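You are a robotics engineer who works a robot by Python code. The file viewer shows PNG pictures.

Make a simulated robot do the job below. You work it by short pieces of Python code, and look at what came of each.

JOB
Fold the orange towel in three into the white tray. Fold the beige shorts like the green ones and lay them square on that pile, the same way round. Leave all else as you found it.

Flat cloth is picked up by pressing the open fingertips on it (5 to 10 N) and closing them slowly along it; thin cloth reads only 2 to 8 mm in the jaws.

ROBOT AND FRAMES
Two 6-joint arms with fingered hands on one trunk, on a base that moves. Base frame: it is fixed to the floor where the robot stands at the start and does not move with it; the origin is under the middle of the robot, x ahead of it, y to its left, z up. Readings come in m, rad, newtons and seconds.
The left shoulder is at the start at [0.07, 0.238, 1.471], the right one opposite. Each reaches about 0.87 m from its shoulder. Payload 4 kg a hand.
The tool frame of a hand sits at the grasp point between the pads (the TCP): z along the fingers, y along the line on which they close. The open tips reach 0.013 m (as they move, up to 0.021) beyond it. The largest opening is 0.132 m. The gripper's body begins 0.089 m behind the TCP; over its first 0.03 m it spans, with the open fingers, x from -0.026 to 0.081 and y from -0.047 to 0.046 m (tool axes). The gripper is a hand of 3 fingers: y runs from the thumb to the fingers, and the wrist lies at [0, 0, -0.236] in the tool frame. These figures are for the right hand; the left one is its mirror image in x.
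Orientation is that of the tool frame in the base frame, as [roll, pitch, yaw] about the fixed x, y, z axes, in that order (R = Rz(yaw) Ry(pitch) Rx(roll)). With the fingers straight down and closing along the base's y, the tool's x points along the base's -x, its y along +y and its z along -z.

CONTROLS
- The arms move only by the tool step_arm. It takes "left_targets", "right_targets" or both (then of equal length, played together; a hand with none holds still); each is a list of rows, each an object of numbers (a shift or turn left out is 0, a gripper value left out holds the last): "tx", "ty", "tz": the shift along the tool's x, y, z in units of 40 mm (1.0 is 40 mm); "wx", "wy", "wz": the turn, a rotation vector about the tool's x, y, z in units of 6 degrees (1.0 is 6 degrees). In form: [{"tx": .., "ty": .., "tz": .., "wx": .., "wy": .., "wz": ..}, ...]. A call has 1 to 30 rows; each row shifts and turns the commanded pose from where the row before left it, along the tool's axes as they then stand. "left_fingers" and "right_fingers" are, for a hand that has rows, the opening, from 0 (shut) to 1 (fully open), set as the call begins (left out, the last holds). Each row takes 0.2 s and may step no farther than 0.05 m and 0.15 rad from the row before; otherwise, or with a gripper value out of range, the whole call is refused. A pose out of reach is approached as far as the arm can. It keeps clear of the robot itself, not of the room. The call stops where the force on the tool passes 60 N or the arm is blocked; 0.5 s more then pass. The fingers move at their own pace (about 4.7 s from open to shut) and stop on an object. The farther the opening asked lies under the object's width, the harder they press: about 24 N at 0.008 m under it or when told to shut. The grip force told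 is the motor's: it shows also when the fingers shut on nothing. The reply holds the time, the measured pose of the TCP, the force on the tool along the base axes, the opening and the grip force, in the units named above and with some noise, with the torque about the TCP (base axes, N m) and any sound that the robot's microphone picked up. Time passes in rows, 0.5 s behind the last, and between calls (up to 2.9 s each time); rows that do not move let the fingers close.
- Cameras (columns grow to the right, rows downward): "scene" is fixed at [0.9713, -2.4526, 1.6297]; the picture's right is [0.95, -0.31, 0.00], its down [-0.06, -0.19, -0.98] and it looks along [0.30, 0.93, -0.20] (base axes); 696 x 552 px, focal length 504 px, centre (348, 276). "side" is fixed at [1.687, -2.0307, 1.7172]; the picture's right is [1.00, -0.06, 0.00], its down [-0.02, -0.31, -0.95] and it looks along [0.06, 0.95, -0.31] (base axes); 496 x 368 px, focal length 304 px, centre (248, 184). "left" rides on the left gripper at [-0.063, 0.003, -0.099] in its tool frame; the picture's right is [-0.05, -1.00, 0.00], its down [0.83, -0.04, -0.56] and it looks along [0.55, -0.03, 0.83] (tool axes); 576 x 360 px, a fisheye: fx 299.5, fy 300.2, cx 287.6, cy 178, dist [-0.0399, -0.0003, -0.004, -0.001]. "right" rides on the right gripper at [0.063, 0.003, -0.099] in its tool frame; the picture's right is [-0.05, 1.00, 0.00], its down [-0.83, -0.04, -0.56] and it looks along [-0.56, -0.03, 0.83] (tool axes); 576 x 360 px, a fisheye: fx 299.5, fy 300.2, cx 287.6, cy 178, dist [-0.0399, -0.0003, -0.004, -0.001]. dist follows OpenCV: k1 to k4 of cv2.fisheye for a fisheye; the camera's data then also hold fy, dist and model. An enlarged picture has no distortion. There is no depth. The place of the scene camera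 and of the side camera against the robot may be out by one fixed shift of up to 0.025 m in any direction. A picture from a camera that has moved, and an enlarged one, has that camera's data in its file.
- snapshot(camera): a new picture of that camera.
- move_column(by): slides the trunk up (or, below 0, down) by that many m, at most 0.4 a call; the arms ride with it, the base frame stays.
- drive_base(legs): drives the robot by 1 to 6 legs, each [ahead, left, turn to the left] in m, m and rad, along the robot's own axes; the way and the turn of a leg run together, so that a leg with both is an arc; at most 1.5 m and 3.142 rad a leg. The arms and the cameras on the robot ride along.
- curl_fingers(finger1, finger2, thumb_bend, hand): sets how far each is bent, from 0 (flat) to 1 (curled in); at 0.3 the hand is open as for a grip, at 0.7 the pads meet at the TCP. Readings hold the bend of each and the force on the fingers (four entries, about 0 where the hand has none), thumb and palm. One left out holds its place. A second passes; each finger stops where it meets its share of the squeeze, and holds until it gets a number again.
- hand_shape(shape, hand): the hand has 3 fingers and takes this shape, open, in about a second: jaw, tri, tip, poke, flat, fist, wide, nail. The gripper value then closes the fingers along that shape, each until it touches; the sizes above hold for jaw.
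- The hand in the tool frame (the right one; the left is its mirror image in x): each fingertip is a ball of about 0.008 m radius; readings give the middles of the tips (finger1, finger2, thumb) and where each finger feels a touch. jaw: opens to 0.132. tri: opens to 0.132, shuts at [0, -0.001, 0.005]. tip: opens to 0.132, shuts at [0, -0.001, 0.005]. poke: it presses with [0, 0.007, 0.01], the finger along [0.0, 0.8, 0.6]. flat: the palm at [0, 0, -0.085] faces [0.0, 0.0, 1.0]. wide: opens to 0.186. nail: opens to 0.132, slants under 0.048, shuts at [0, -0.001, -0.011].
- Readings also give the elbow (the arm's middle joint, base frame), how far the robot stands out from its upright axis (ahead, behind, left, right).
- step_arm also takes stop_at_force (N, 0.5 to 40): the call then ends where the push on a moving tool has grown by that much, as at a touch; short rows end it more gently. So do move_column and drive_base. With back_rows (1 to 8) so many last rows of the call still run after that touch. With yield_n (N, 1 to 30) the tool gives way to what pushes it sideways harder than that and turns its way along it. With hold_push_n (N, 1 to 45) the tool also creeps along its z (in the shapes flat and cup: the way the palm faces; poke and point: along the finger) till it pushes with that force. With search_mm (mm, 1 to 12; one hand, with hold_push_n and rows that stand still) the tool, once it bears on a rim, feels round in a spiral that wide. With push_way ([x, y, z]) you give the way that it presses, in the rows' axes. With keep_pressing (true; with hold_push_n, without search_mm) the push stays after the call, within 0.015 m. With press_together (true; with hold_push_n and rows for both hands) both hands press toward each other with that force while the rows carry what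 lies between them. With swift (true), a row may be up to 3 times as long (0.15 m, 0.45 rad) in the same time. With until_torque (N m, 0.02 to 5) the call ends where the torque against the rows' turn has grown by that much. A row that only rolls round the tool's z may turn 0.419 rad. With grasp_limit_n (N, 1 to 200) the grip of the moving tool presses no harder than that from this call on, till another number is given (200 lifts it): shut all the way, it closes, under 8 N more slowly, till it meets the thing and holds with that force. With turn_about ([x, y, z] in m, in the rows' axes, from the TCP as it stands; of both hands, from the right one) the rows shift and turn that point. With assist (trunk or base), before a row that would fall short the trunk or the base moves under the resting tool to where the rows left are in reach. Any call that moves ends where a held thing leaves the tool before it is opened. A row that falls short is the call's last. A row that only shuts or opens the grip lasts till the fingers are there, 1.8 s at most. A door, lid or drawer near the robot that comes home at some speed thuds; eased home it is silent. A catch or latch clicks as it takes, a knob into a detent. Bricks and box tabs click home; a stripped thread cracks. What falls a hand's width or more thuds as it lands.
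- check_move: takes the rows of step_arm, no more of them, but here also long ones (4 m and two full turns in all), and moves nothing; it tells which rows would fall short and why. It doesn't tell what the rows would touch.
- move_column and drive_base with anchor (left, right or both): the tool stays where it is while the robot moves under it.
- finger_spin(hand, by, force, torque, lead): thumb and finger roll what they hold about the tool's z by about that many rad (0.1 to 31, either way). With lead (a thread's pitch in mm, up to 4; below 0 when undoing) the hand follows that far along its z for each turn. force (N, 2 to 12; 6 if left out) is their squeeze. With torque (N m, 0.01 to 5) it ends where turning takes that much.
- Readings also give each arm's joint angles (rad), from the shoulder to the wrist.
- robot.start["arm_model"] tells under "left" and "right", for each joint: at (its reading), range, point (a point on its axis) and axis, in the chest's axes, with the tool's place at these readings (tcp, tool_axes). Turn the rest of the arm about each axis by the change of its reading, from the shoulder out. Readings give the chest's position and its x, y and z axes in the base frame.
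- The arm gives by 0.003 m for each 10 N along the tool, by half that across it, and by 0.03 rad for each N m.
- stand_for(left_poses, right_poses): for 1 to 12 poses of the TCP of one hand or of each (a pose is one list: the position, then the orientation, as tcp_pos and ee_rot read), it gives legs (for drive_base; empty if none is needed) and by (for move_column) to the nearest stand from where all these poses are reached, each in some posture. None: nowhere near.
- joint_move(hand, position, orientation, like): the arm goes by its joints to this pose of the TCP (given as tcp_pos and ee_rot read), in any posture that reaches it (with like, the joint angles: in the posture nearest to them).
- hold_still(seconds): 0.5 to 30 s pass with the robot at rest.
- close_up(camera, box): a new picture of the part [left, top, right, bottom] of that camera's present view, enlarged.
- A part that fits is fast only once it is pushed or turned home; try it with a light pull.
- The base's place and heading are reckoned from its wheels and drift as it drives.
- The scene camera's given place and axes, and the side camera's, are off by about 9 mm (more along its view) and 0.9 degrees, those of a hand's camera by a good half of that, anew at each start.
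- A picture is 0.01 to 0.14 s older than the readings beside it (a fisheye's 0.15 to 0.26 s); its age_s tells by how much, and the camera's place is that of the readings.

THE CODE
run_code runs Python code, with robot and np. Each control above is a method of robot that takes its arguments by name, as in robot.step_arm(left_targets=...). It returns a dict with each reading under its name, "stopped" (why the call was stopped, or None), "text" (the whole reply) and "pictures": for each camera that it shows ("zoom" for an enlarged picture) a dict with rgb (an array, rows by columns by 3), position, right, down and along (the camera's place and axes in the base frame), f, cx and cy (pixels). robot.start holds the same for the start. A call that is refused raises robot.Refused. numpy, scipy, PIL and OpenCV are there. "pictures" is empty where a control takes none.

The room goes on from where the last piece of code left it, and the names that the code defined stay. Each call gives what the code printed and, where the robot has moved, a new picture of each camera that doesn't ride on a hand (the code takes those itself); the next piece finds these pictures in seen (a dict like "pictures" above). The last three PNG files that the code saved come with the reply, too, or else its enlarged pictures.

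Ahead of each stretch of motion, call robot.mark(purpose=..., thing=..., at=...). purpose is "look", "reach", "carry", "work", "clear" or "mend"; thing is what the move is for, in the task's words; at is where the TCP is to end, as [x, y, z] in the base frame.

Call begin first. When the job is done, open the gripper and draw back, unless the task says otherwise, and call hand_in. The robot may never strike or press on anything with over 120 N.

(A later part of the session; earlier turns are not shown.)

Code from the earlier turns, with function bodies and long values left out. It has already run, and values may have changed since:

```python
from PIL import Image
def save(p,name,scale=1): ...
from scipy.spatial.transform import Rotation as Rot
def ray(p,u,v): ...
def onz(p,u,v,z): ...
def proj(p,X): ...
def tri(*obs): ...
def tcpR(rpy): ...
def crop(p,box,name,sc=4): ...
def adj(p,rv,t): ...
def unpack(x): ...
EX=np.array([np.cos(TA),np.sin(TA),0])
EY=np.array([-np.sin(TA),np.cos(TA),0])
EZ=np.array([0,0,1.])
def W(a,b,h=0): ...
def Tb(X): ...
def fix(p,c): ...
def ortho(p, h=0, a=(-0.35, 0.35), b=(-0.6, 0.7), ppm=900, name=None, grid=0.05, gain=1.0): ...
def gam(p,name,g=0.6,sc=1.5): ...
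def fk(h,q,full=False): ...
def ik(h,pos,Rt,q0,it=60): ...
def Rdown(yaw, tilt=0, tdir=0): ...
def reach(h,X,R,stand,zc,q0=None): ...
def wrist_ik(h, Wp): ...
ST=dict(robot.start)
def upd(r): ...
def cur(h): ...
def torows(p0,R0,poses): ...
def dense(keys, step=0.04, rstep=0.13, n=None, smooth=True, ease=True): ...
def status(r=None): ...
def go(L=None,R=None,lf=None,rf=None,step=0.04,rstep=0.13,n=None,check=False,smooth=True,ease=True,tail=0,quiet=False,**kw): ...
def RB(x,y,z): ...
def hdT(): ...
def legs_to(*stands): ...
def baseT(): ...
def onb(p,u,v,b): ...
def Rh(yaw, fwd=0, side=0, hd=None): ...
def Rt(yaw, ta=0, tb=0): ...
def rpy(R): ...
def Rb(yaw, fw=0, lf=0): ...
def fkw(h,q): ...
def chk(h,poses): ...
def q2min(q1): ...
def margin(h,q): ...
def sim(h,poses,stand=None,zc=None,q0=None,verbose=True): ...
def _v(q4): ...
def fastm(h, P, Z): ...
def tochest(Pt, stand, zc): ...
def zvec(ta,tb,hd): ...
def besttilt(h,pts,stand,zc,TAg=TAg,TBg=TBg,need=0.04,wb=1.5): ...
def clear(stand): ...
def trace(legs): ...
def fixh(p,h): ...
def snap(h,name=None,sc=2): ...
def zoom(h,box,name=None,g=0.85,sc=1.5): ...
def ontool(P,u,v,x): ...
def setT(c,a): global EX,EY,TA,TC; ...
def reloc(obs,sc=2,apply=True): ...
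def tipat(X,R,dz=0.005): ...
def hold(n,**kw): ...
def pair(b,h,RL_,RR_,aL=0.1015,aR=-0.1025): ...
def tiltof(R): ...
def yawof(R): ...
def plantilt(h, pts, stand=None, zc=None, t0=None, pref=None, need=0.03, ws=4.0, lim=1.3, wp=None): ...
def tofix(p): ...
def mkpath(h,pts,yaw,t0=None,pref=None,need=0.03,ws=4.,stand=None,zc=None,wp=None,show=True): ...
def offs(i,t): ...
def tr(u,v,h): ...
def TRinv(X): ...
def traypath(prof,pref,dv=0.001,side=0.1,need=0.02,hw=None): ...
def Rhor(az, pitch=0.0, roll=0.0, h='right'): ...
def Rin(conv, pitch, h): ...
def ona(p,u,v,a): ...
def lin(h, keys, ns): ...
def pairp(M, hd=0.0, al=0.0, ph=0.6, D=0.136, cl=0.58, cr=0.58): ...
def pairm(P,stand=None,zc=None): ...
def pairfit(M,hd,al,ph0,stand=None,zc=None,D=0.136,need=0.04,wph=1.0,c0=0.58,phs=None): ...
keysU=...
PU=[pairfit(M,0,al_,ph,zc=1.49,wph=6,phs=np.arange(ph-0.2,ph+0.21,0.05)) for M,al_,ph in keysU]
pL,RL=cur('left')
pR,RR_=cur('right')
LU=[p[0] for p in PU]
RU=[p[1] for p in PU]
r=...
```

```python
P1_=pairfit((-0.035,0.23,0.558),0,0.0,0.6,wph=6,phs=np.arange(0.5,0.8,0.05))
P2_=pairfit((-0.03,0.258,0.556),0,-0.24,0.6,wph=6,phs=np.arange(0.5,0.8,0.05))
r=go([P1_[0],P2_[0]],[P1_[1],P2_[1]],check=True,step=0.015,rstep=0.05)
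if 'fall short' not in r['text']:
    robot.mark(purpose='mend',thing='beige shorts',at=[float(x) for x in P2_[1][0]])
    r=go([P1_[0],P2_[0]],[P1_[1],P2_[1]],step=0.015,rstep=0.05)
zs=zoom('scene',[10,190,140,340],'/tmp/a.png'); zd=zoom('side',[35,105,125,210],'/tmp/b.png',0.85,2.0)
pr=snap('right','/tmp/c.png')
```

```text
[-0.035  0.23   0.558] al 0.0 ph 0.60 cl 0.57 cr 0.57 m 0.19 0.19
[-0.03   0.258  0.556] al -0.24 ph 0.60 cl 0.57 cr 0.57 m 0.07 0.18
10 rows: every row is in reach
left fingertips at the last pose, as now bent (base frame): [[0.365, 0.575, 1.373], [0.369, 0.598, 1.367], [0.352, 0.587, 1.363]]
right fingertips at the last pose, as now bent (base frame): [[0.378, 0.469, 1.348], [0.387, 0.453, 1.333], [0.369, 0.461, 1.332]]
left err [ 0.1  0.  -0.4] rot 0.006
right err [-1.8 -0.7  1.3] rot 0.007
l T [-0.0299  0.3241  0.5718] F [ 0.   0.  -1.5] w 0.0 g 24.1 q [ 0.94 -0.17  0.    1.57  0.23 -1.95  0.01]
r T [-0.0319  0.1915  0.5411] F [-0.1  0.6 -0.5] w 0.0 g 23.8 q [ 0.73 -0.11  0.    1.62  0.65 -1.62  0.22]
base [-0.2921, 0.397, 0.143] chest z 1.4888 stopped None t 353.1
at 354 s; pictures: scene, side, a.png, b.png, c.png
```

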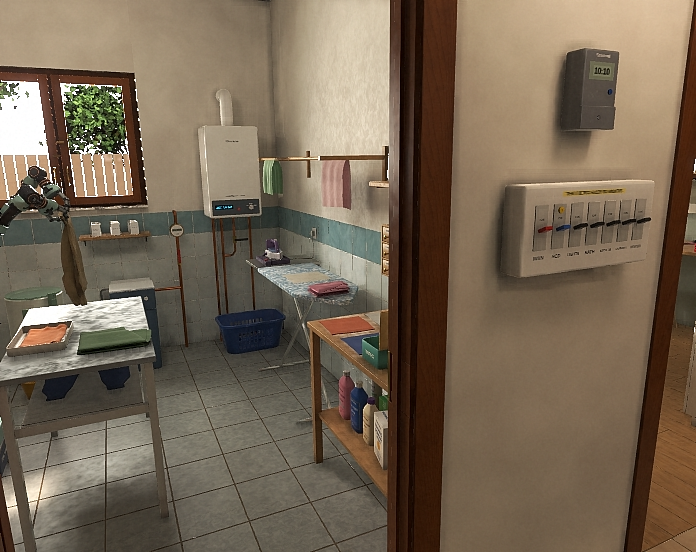

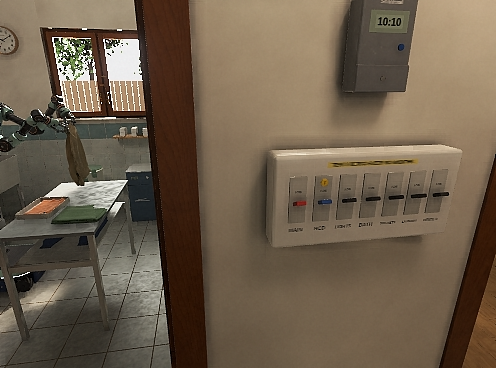

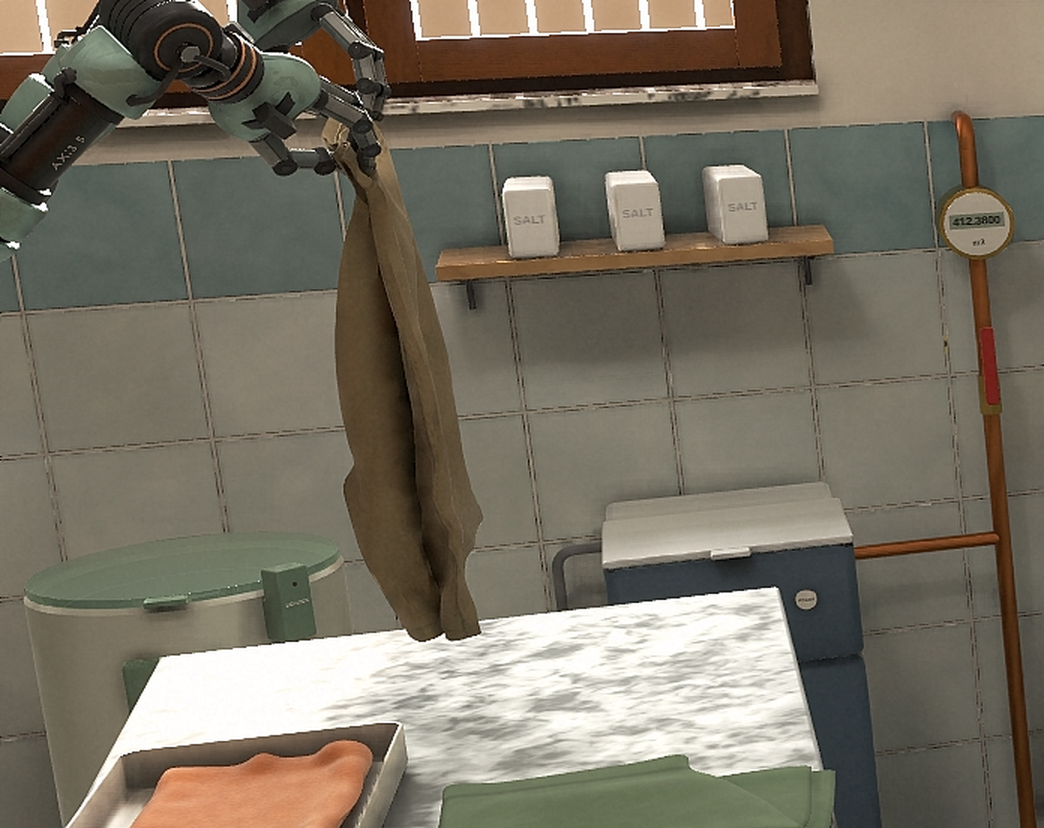

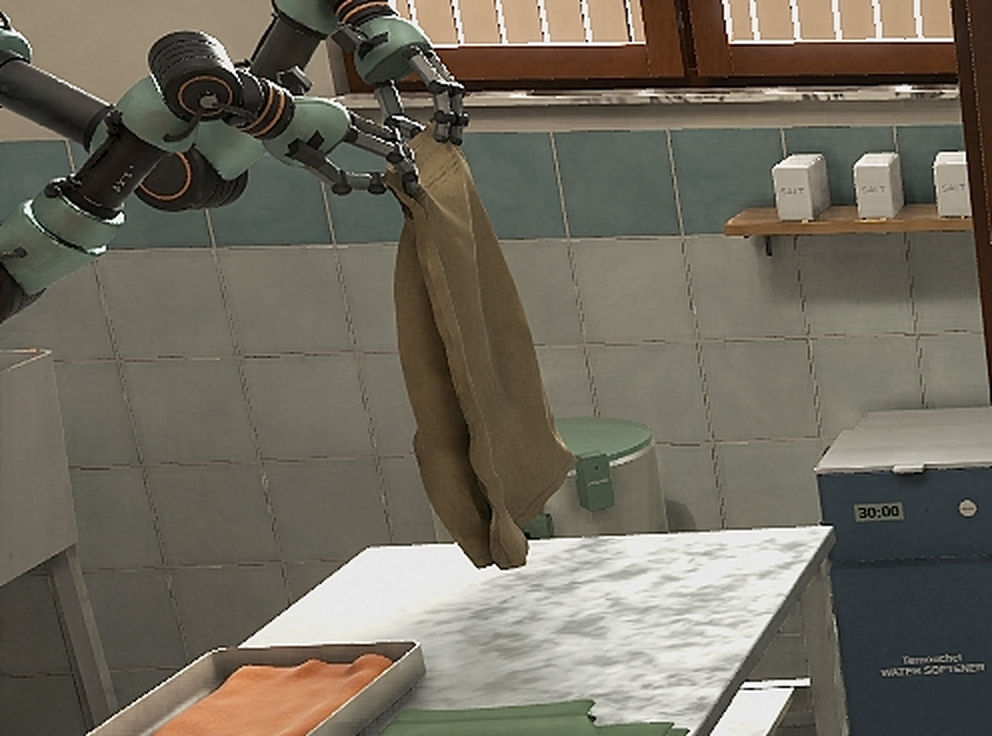

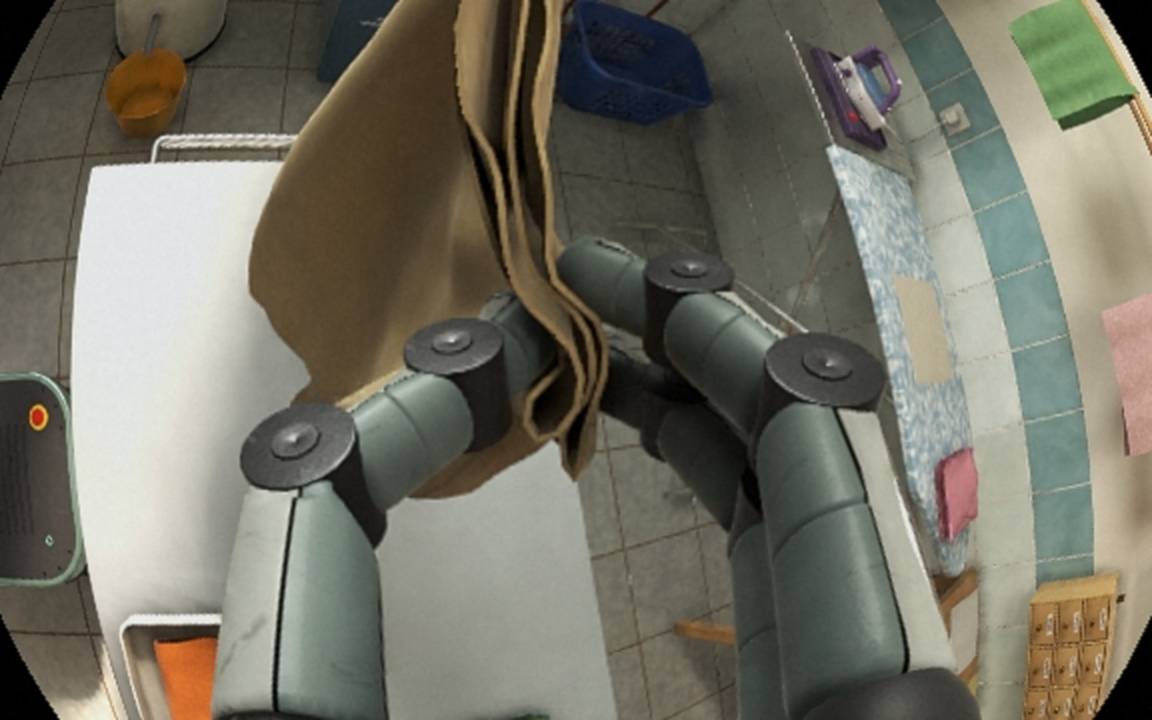

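```python
a_,b_=tofix(zs),tofix(zd)
gl,gr=Tb(cur('left')[0]),Tb(cur('right')[0]); ew=(gr-gl)/np.linalg.norm(gr-gl); es=np.cross(ew,[1,0,0]); es*=-np.sign(es[2])
for nm,u1,u2 in [('outer near',(420,639),(480,567)),('outer far',(468,637),(517,567)),('inner near',(344,485),(414,435)),('inner far',(483,520),(576,459))]:
    X,res=tri((a_,u1[0]/1.5,u1[1]/1.5),(b_,u2[0]/2,u2[1]/2)); t=Tb(X); print(nm,t.round(3),res,'w,s',round((t-gl)@ew+0.027,3),round((t-gl)@es+0.022,3))
pl=snap('left','/tmp/a.png')
p=robot.snapshot(camera='side')['pictures']['side']; 
zf=zoom('side',[0,170,200,368],'/tmp/b.png',0.8,2.0)
zf2=zoom('scene',[0,330,330,552],'/tmp/c.png',0.8,1.6)
```

```text
outer near [-0.034  0.209  0.072] [0.0008, 0.0008] w,s 0.252 0.483
outer far [0.007 0.21  0.068] [0.0003, 0.0003] w,s 0.251 0.486
inner near [-0.081  0.215  0.232] [0.0034, 0.0034] w,s 0.211 0.328
inner far [0.019 0.432 0.138] [0.0023, 0.0023] w,s 0.019 0.469
at 355 s; pictures: a.png, b.png, c.png
```

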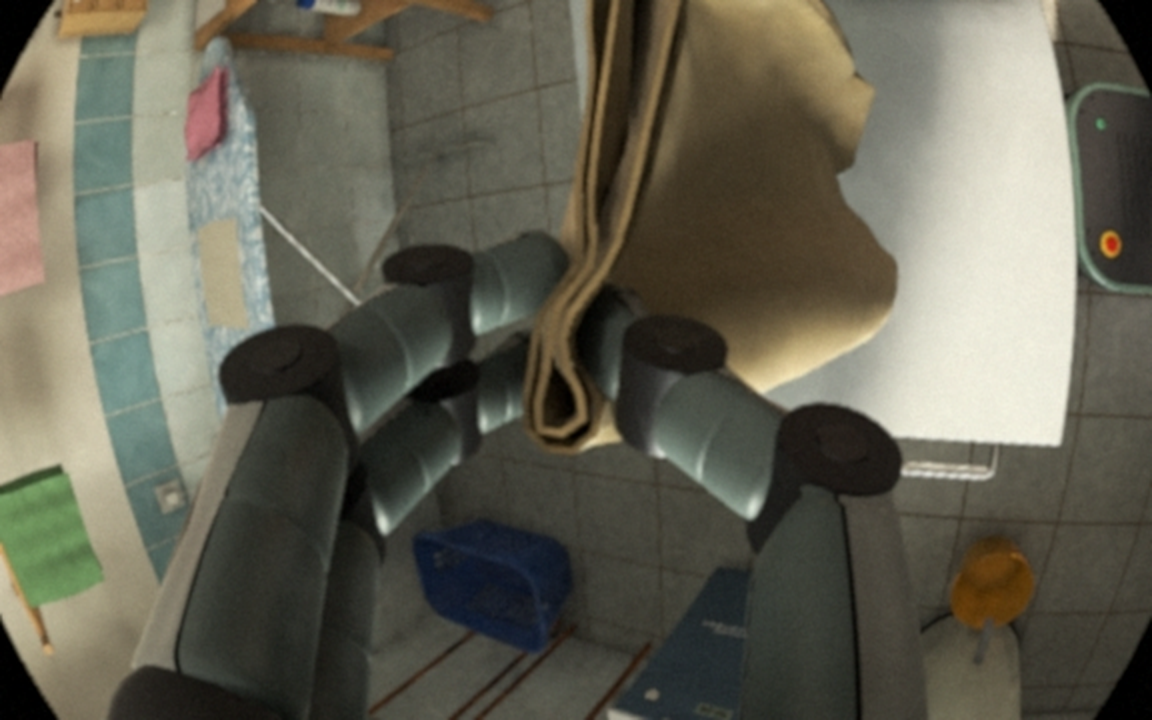

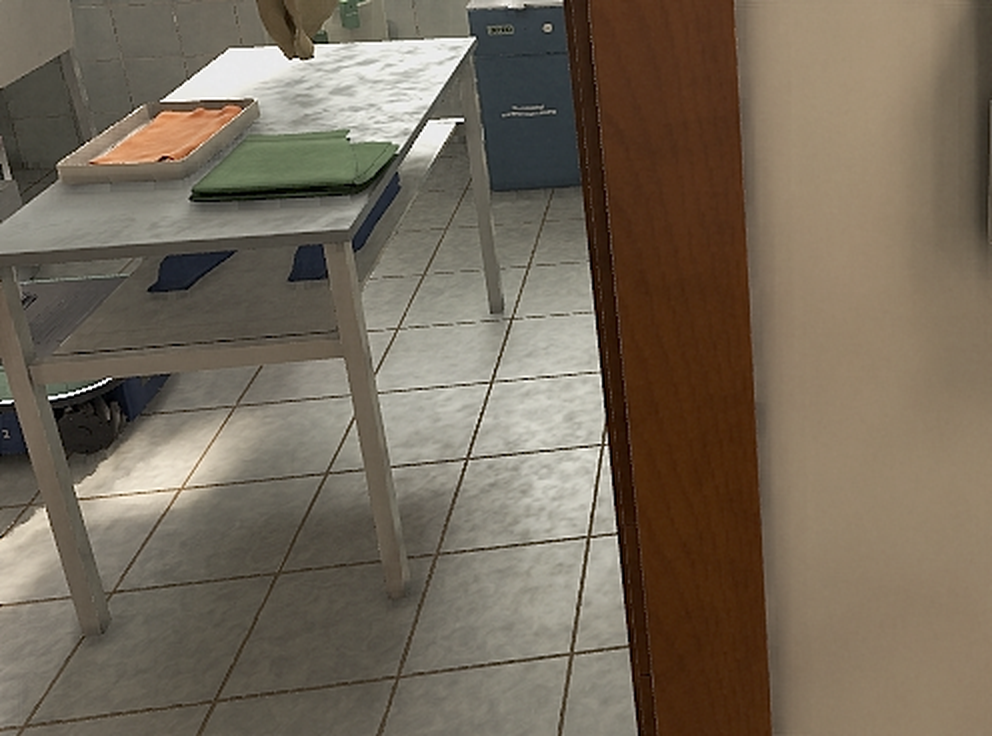

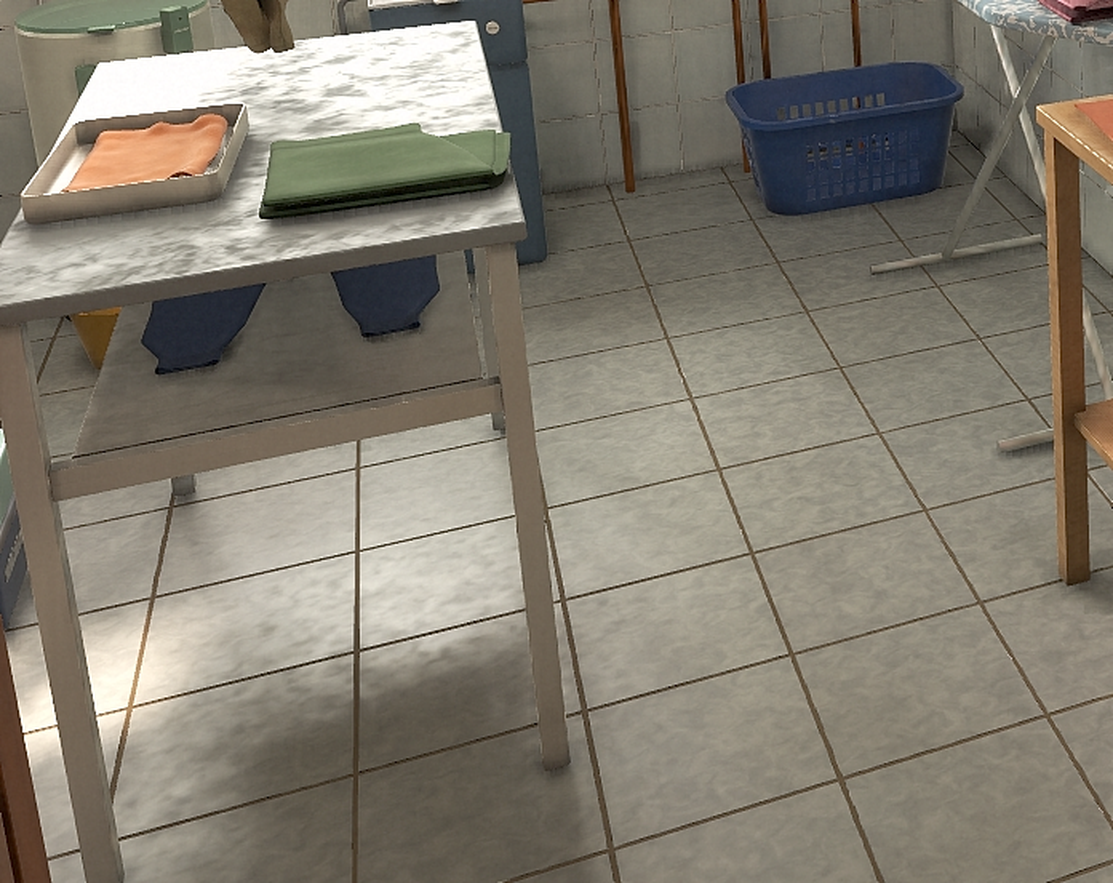

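```python
ortho(pl,h=0.11,a=(-0.2,0.15),b=(0.05,0.55),ppm=1800,name='/tmp/a.png')
zs2=zoom('scene',[50,225,100,310],'/tmp/b.png',0.7,1.8); zd2=zoom('side',[58,125,100,190],'/tmp/c.png',0.7,2.6)
```

```text
at 355 s; pictures: a.png, b.png, c.png
```

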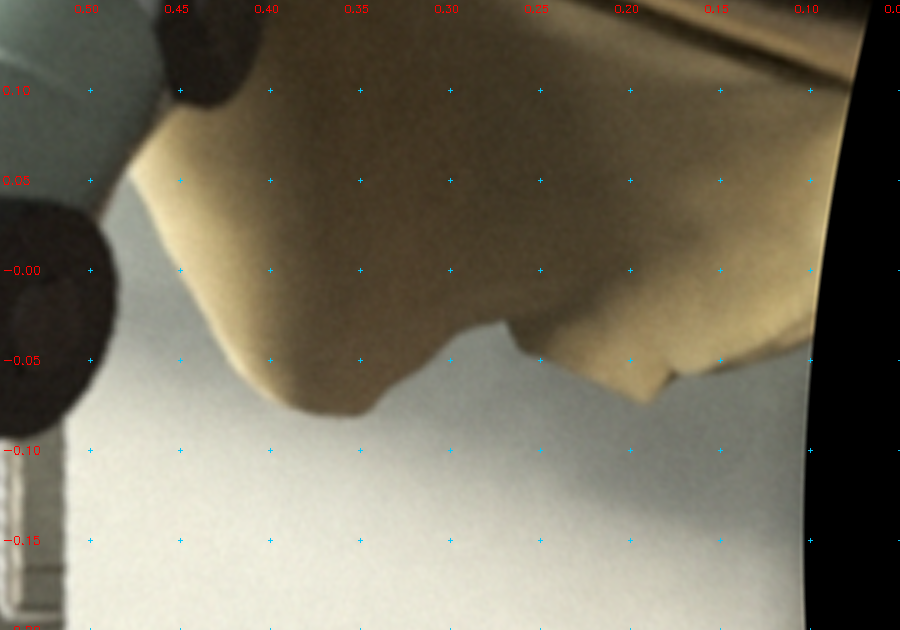

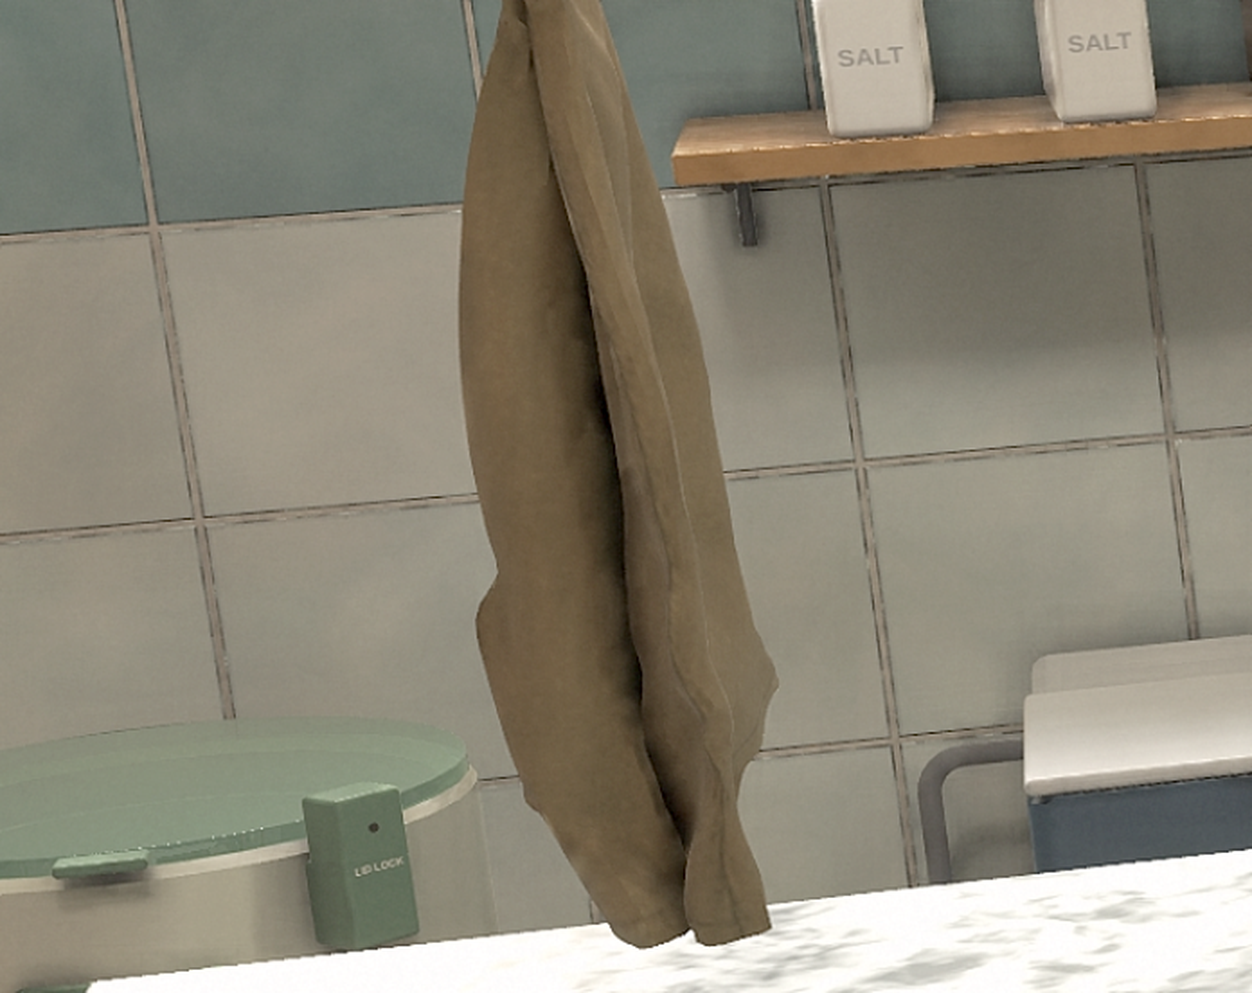

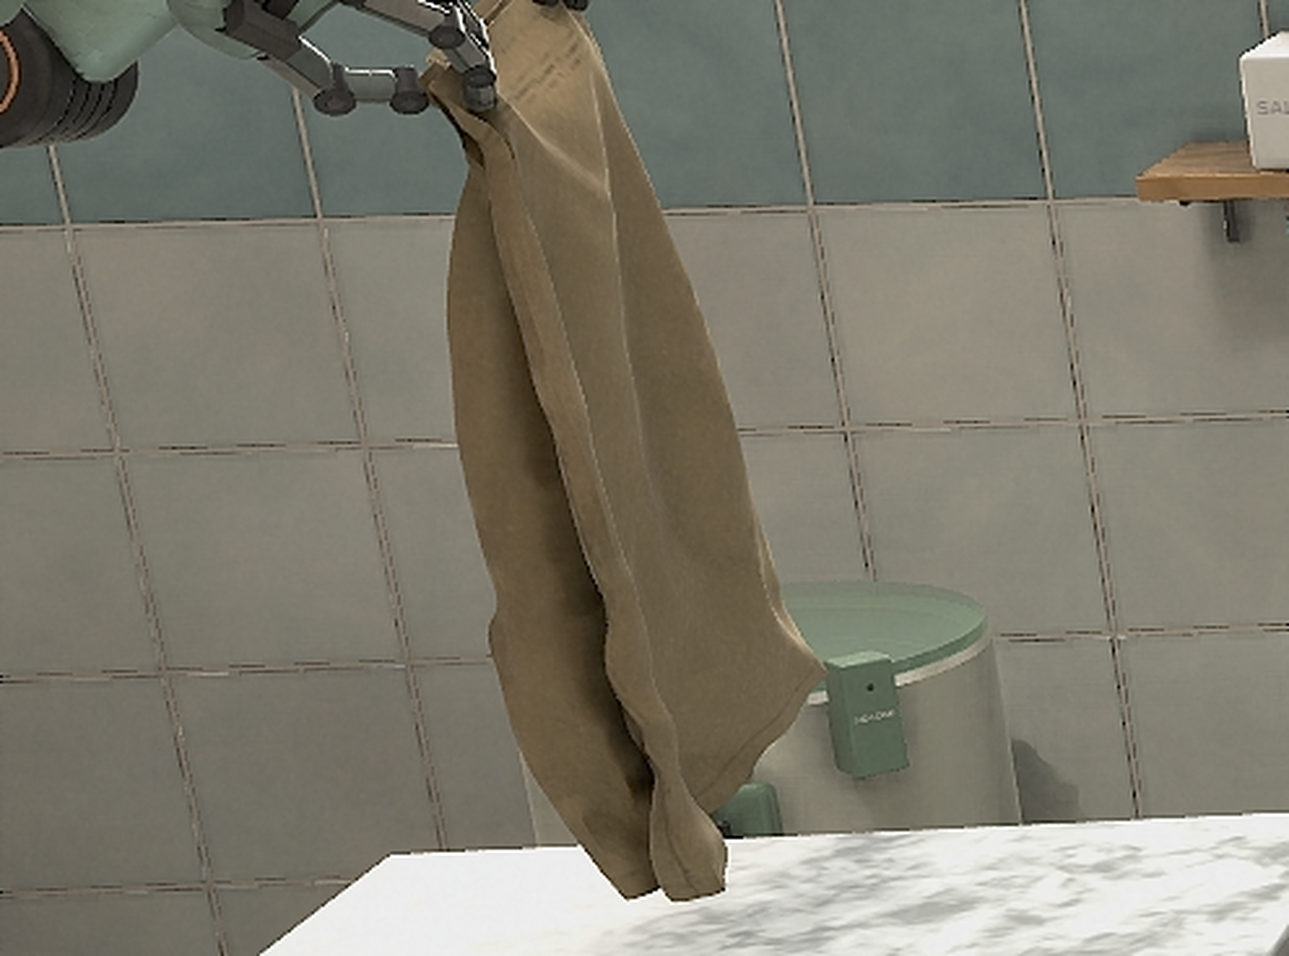

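```python
pics=[(k,v) for k,v in list(globals().items()) if isinstance(v,dict) and 'rgb' in v and 'position' in v]
Xs=np.array([W(a,b,-0.8) for a in(-0.8,-0.4,0.0) for b in(-1.0,-1.4)])
good=[]
for k,v in pics:
    uv=proj(v,Xs); H_,W_=v['rgb'].shape[:2]; n=((uv[:,0]>0)&(uv[:,0]<W_)&(uv[:,1]>0)&(uv[:,1]<H_)).sum()
    if n>=3: good.append((n,k,Tb(v['position']).round(2)))
print(sorted(good,key=lambda x:-x[0])[:12])
ims=[ortho(dict(pics)[k],h=-0.8,a=(-1.3,0.9),b=(-2.0,-0.2),ppm=260,grid=0.2) for n,k,_ in sorted(good,key=lambda x:-x[0])[:6]]
if ims:
    while len(ims)%3: ims.append(np.zeros_like(ims[0]))
    Image.fromarray(np.vstack([np.hstack(ims[i:i+3]) for i in range(0,len(ims),3)])).save('/tmp/a.png')
```

```text
[(np.int64(6), 'g1', array([ 0.04, -0.19,  0.32])), (np.int64(6), 'l1', array([-0.21,  0.94,  0.28])), (np.int64(6), 'r1', array([-0.05,  0.24,  0.32])), (np.int64(6), 'L1', array([-0.22,  0.94,  0.28])), (np.int64(6), 'R4', array([-0.08,  0.56,  0.3 ])), (np.int64(6), 'R6', array([-0.06,  0.69,  0.09])), (np.int64(6), 'R7', array([-0.06,  0.62,  0.11])), (np.int64(6), 'La', array([0.  , 0.23, 0.62])), (np.int64(6), 'Ra', array([ 0.04, -0.19,  0.32])), (np.int64(6), 'R1', array([-0.05,  0.24,  0.33])), (np.int64(6), 'h3', array([-0.17, -0.2 ,  0.31])), (np.int64(6), 'GP', array([ 0.04, -0.19,  0.32]))]
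at 355 s; pictures: a.png
```

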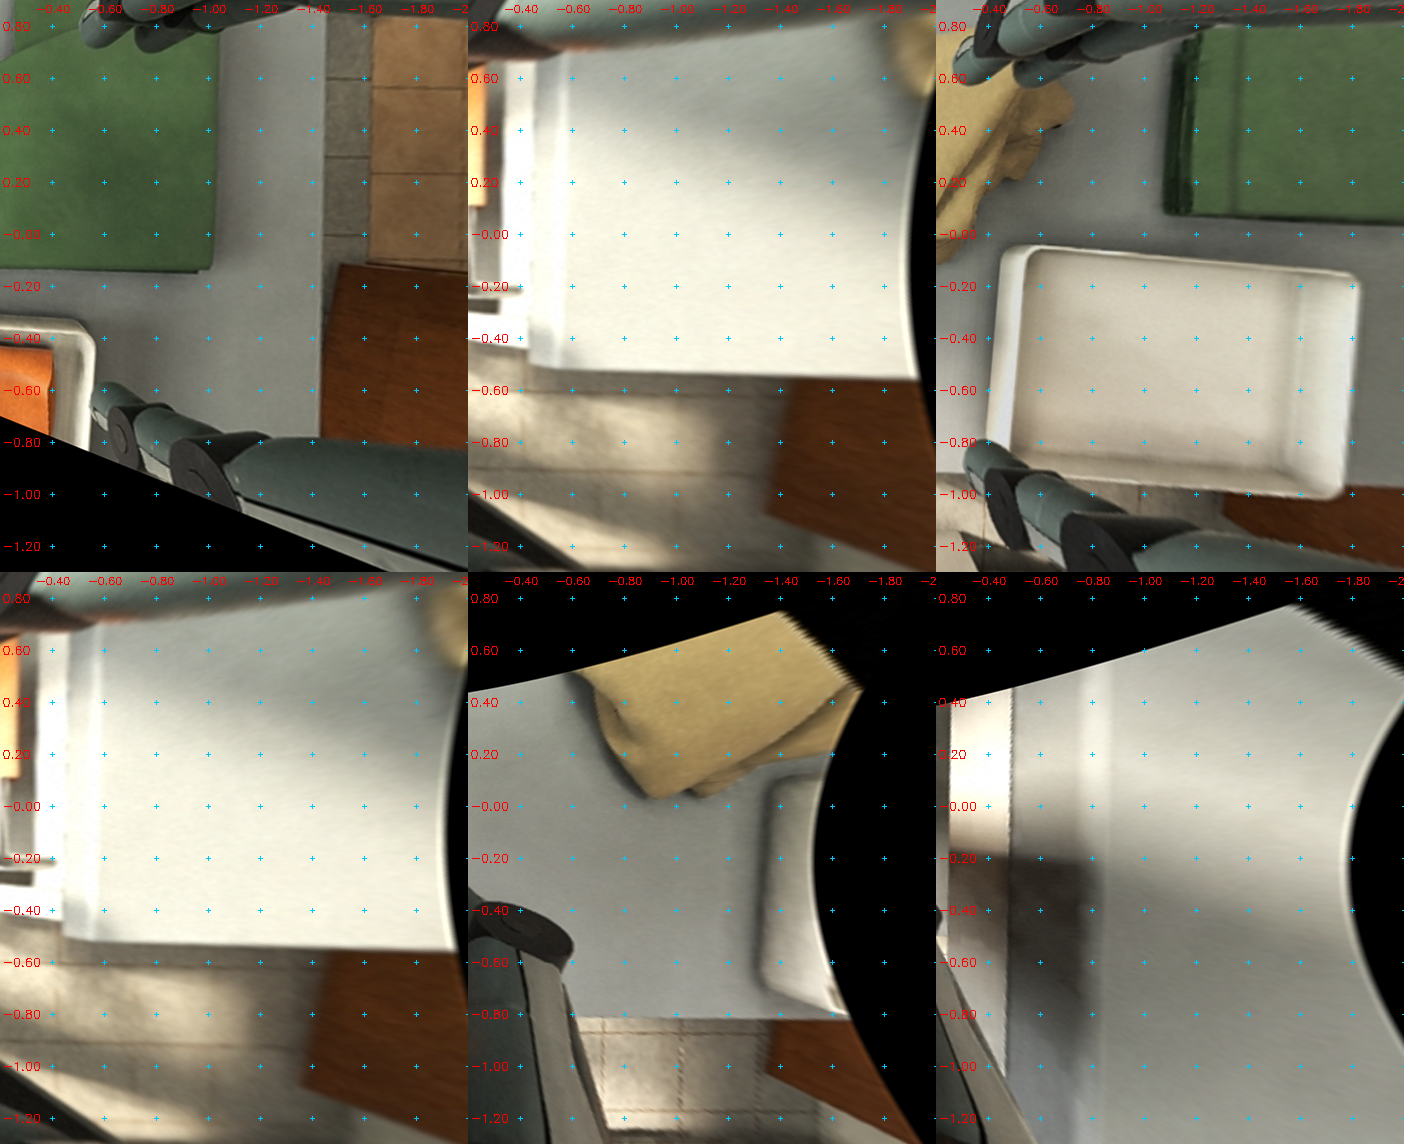

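```python
A0,BH,SS,HP=-0.005,-0.195,0.485,0.034
def lay(sc,al,be=np.pi/2,shr=0.0,dh=0.0,db=0.0):
    # crease through cloth point (0.15,sc), slanted by al (<0: flare side laid first); be: angle of the free part from the laid direction (-b)
    wm=0.15; c=np.array([A0+wm,BH-(SS-sc)+db]); hd=np.pi/2+al
    e=np.array([np.sin(hd),-np.cos(hd)]); f=np.array([np.cos(hd),np.sin(hd)])
    g=np.array([A0+0.094,BH-(SS-0.023)+db])-c; x=g@e; l=-(g@f)-shr
    m=c+x*e-l*np.cos(be)*f
    return (m[0],m[1],HP+dh+l*np.sin(be)),hd,al
def stage(keys,stand,zc,verbose=False,D=0.136,need=0.04):
    tot=0; out=[]
    for (M,hd,al),ph0,wp in keys:
        best=None
        for ph in np.arange(-0.2,1.2,0.1):
            cs=np.arange(0.31,1.1,0.045); ms=np.array([pairm(pairp(M,hd,al,ph,D,c,c),stand,zc) for c in cs]); t=wp*(ph-ph0)**2; pk=[]
            for j in(0,1):
                c_=(cs-0.58)**2*3+np.where(ms[:,j]<need,5+50*(need-ms[:,j]),0); k=c_.argmin(); t+=c_[k]; pk.append(cs[k])
            if best is None or t<best[0]: best=(t,ph,*pk)
        tot+=best[0]; out.append(np.round(best[1:],2))
    return round(tot,2),out
K1_=[(lay(0.53,-0.22),0.5,0.3),(lay(0.46,-0.22),0.5,0.3),(lay(0.36,-0.12),0.4,0.3),(lay(0.262,0),0.3,0.3)]
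K2_=[(lay(0.27,0,2.1,0.01),0.1,0.5),(lay(0.27,0,2.6,0.01,0.012),0,1),(lay(0.27,0,np.pi,0.0,0.028),-0.1,3)]
for k in K1_+K2_: print(np.round(k[0][0],3),round(k[0][1],2))
import itertools,time
t0=time.time()
for sa,sb,sh in itertools.product((0.06,0.11),(-0.825,),(np.pi/2,np.pi/2-0.12)):
    st_=(sa-(0.0 if sh>1.5 else 0.05),sb,sh)
    print(np.round(st_,2),'clear',round(clear(st_),3))
    for zc in (1.49,1.40): print('  1:',zc,*stage(K1_,st_,zc))
    for zc in (1.40,1.30): print('  2:',zc,*stage(K2_,st_,zc))
print(time.time()-t0)
```

```text
[ 0.2   -0.162  0.541] 1.35
[ 0.185 -0.229  0.473] 1.35
[ 0.13  -0.318  0.375] 1.45
[ 0.089 -0.418  0.273] 1.57
[ 0.089 -0.29   0.239] 1.57
[ 0.089 -0.207  0.168] 1.57
[ 0.089 -0.163  0.062] 1.57
[ 0.06 -0.82  1.57] clear 0.033
  1: 1.49 1.1 [array([0.3 , 0.67, 0.58]), array([-0.1 ,  0.76,  0.58]), array([-0.1 ,  1.03,  0.58]), array([0.  , 0.8 , 0.58])]
  1: 1.4 1.45 [array([0.4 , 0.67, 0.58]), array([0.4 , 0.94, 0.58]), array([0.3 , 1.07, 0.58]), array([0.3 , 0.89, 0.58])]
  2: 1.4 0.86 [array([-0.1 ,  0.62,  0.67]), array([0.  , 0.58, 0.58]), array([0.4 , 0.44, 0.53])]
  2: 1.3 0.3 [array([0.2 , 0.76, 0.71]), array([0.  , 0.58, 0.58]), array([0.1 , 0.49, 0.58])]
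[ 0.01 -0.82  1.45] clear 0.061
  1: 1.49 1.06 [array([0.3 , 0.62, 0.58]), array([0.1 , 0.8 , 0.58]), array([-0.1 ,  0.98,  0.67]), array([0.  , 0.85, 0.62])]
  1: 1.4 1.45 [array([0.4 , 0.58, 0.58]), array([0.4 , 0.89, 0.58]), array([0.2 , 1.07, 0.62]), array([0.3 , 0.94, 0.62])]
  2: 1.4 1.24 [array([0.1 , 0.71, 0.58]), array([0.  , 0.58, 0.53]), array([0.5 , 0.58, 0.4 ])]
  2: 1.3 0.52 [array([0.3 , 0.8 , 0.67]), array([0.  , 0.58, 0.58]), array([0.2 , 0.58, 0.44])]
[ 0.11 -0.82  1.57] clear 0.032
  1: 1.49 0.58 [array([0.4 , 0.58, 0.58]), array([0.5 , 0.85, 0.58]), array([0.8 , 0.8 , 0.62]), array([0.3 , 0.58, 0.8 ])]
  1: 1.4 0.61 [array([0.5 , 0.58, 0.58]), array([0.7 , 0.8 , 0.58]), array([0.5 , 0.85, 0.58]), array([0.3 , 0.62, 0.85])]
  2: 1.4 0.81 [array([0.  , 0.58, 0.67]), array([0.  , 0.58, 0.58]), array([0.4 , 0.53, 0.49])]
  2: 1.3 0.25 [array([0.3 , 0.62, 0.76]), array([0.  , 0.58, 0.58]), array([0.1 , 0.58, 0.53])]
[ 0.06 -0.82  1.45] clear 0.055
  1: 1.49 0.42 [array([0.5 , 0.58, 0.58]), array([0.5 , 0.8 , 0.58]), array([0.2 , 0.8 , 0.58]), array([0.2 , 0.62, 0.76])]
  1: 1.4 0.56 [array([0.5 , 0.58, 0.58]), array([0.7 , 0.8 , 0.58]), array([0.5 , 0.85, 0.58]), array([0.3 , 0.67, 0.8 ])]
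  2: 1.4 1.25 [array([0.  , 0.58, 0.62]), array([0.  , 0.58, 0.53]), array([0.5 , 0.58, 0.36])]
  2: 1.3 0.45 [array([0.3 , 0.62, 0.71]), array([0.  , 0.58, 0.58]), array([0.2 , 0.58, 0.4 ])]
3.8740062713623047
at 355 s; pictures: none, as the robot has not moved
```

```python
SE=(0.115,-0.835,1.54)
legs=legs_to((-0.69,-0.50,0.25),(-0.36,-0.93,0.95),SE); trace(legs)
print(stage(K1_,SE,1.489)); print(stage([K1_[-1]]+K2_,SE,1.31))
```

```text
[-0.078 -0.729  0.255] end [-0.69 -0.5   0.25] min clear 0.127 17
[ 0.03  -0.552  0.7  ] end [-0.36 -0.93  0.95] min clear 0.096 11
[ 0.246 -0.426  0.59 ] end [ 0.115 -0.835  1.54 ] min clear 0.047 19
(np.float64(0.43), [array([0.5 , 0.58, 0.58]), array([0.4 , 0.71, 0.58]), array([0.4 , 0.76, 0.62]), array([-0.1 ,  0.62,  0.85])])
(np.float64(0.96), [array([0.3 , 0.71, 0.94]), array([0.1 , 0.71, 0.76]), array([0.  , 0.58, 0.58]), array([0.2 , 0.58, 0.4 ])])
at 355 s; pictures: none, as the robot has not moved
```

```python
robot.mark(purpose='carry',thing='beige shorts',at=[float(x) for x in W(0.19,-0.17,0.545)])
r=upd(robot.drive_base(legs=legs)); status(); print(baseT())
pl=snap('left','/tmp/a.png'); pr=snap('right','/tmp/b.png'); zd=zoom('side',[20,100,160,240],'/tmp/c.png',0.85,2.2)
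```

```text
l T [ 0.0592 -0.1693  0.5717] F [-0.1 -0.1 -1.4] w 0.0 g 23.8 q [ 0.94 -0.17  0.    1.57  0.23 -1.95  0.01]
r T [ 0.1919 -0.176   0.5408] F [-0.7  0.2 -0.1] w 0.0 g 24.2 q [ 0.73 -0.11  0.    1.62  0.64 -1.62  0.22]
base [0.6885, -0.5424, 1.683] chest z 1.4888 stopped None t 365.3
[ 0.1299 -0.8426  1.5351]
at 366 s; pictures: scene, side, a.png, b.png, c.png
```

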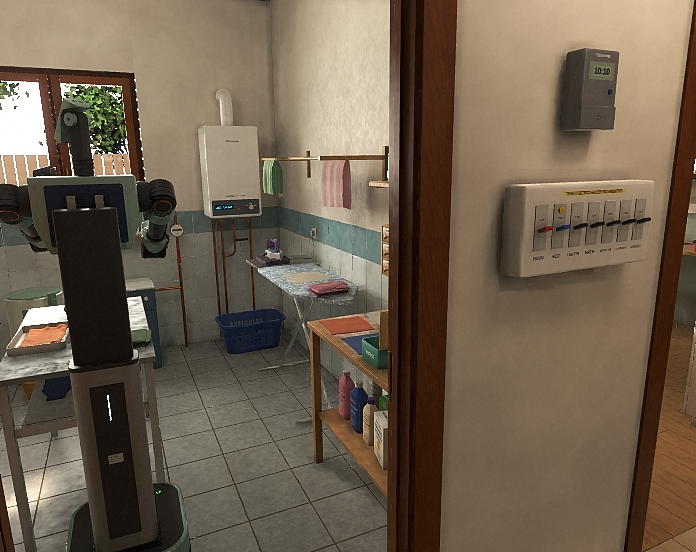

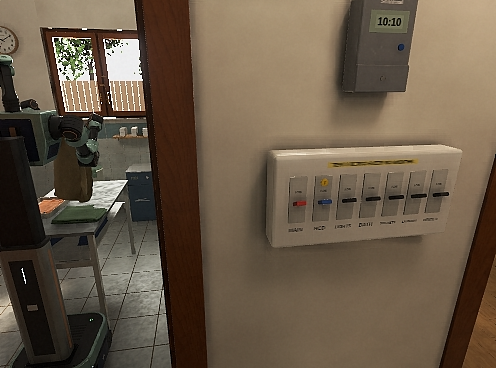

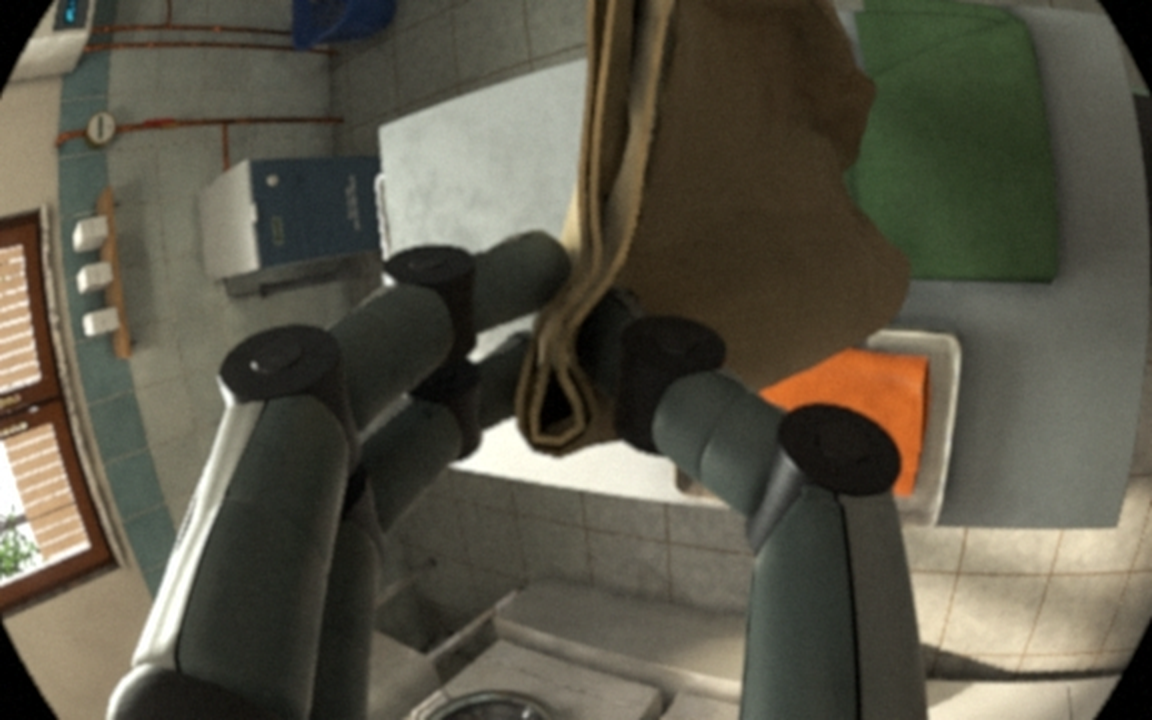

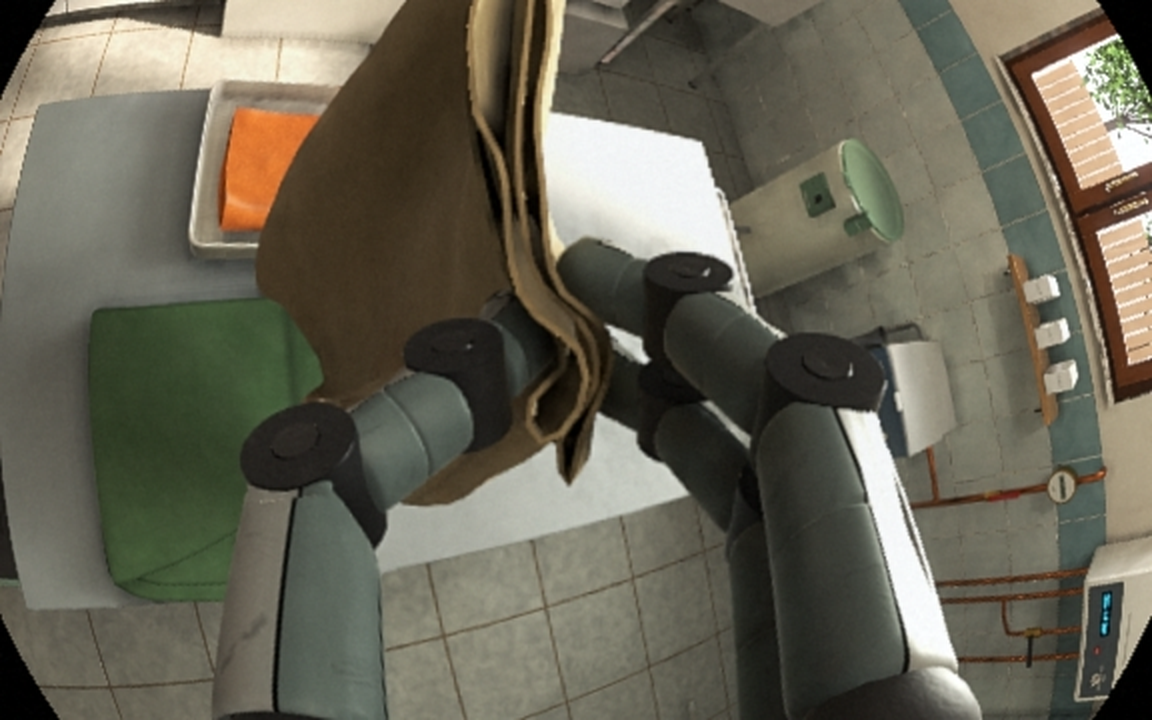

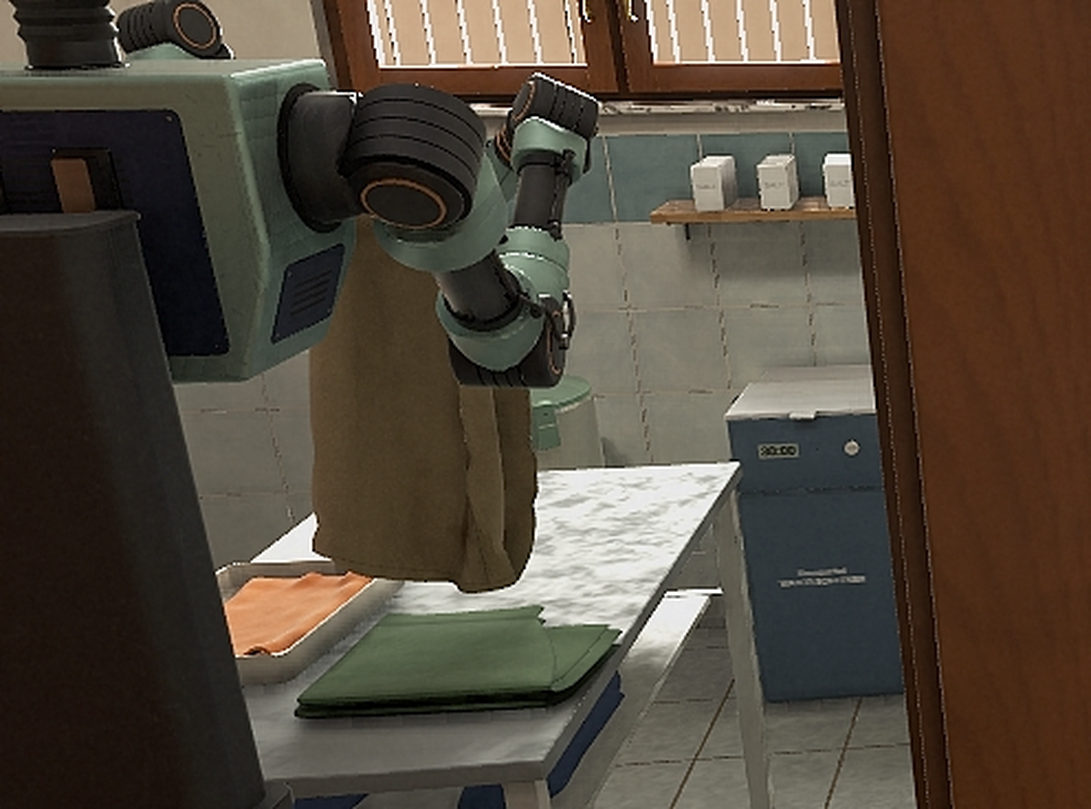

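```python
reloc([(pr,39,104,'NR'),(pr,28,607,'FR'),(pr,699,141,'NL'),(pr,385,571,'F'),(pr,680,498,'F'),(pr,200,90,'N'),(pl,1116,526,'NR'),(pl,379,128,'FL'),(pl,585,58,'F'),(pl,960,526,'N')])
print(baseT()); status()
i1=ortho(pr,h=0.03,a=(-0.15,0.35),b=(-0.55,0.0),ppm=1300,gain=1.3); i2=ortho(pl,h=0.03,a=(-0.15,0.35),b=(-0.55,0.0),ppm=1300,gain=1.3)
Image.fromarray(np.hstack([i1,i2])).save('/tmp/a.png')
zd=zoom('side',[50,150,110,225],'/tmp/c.png',0.7,2.6)
```

```text
shift [ 0.0089  0.0057 -0.0053] res mm [-4.   0.3 -4.3  2.6  0.9 -3.3 -0.7  0.8 -0.1  5.3  3.  -2.  -2.6 -0.5
  4.6]
[ 0.1248 -0.8463  1.5404]
l T [ 0.0505 -0.1735  0.5717] F [-0.1 -0.1 -1.4] w 0.0 g 23.8 q [ 0.94 -0.17  0.    1.57  0.23 -1.95  0.01]
r T [ 0.1832 -0.1794  0.5408] F [-0.7  0.2 -0.1] w 0.0 g 24.2 q [ 0.73 -0.11  0.    1.62  0.64 -1.62  0.22]
base [0.6885, -0.5424, 1.683] chest z 1.4888 stopped None t 365.3
at 369 s; pictures: a.png, c.png
```

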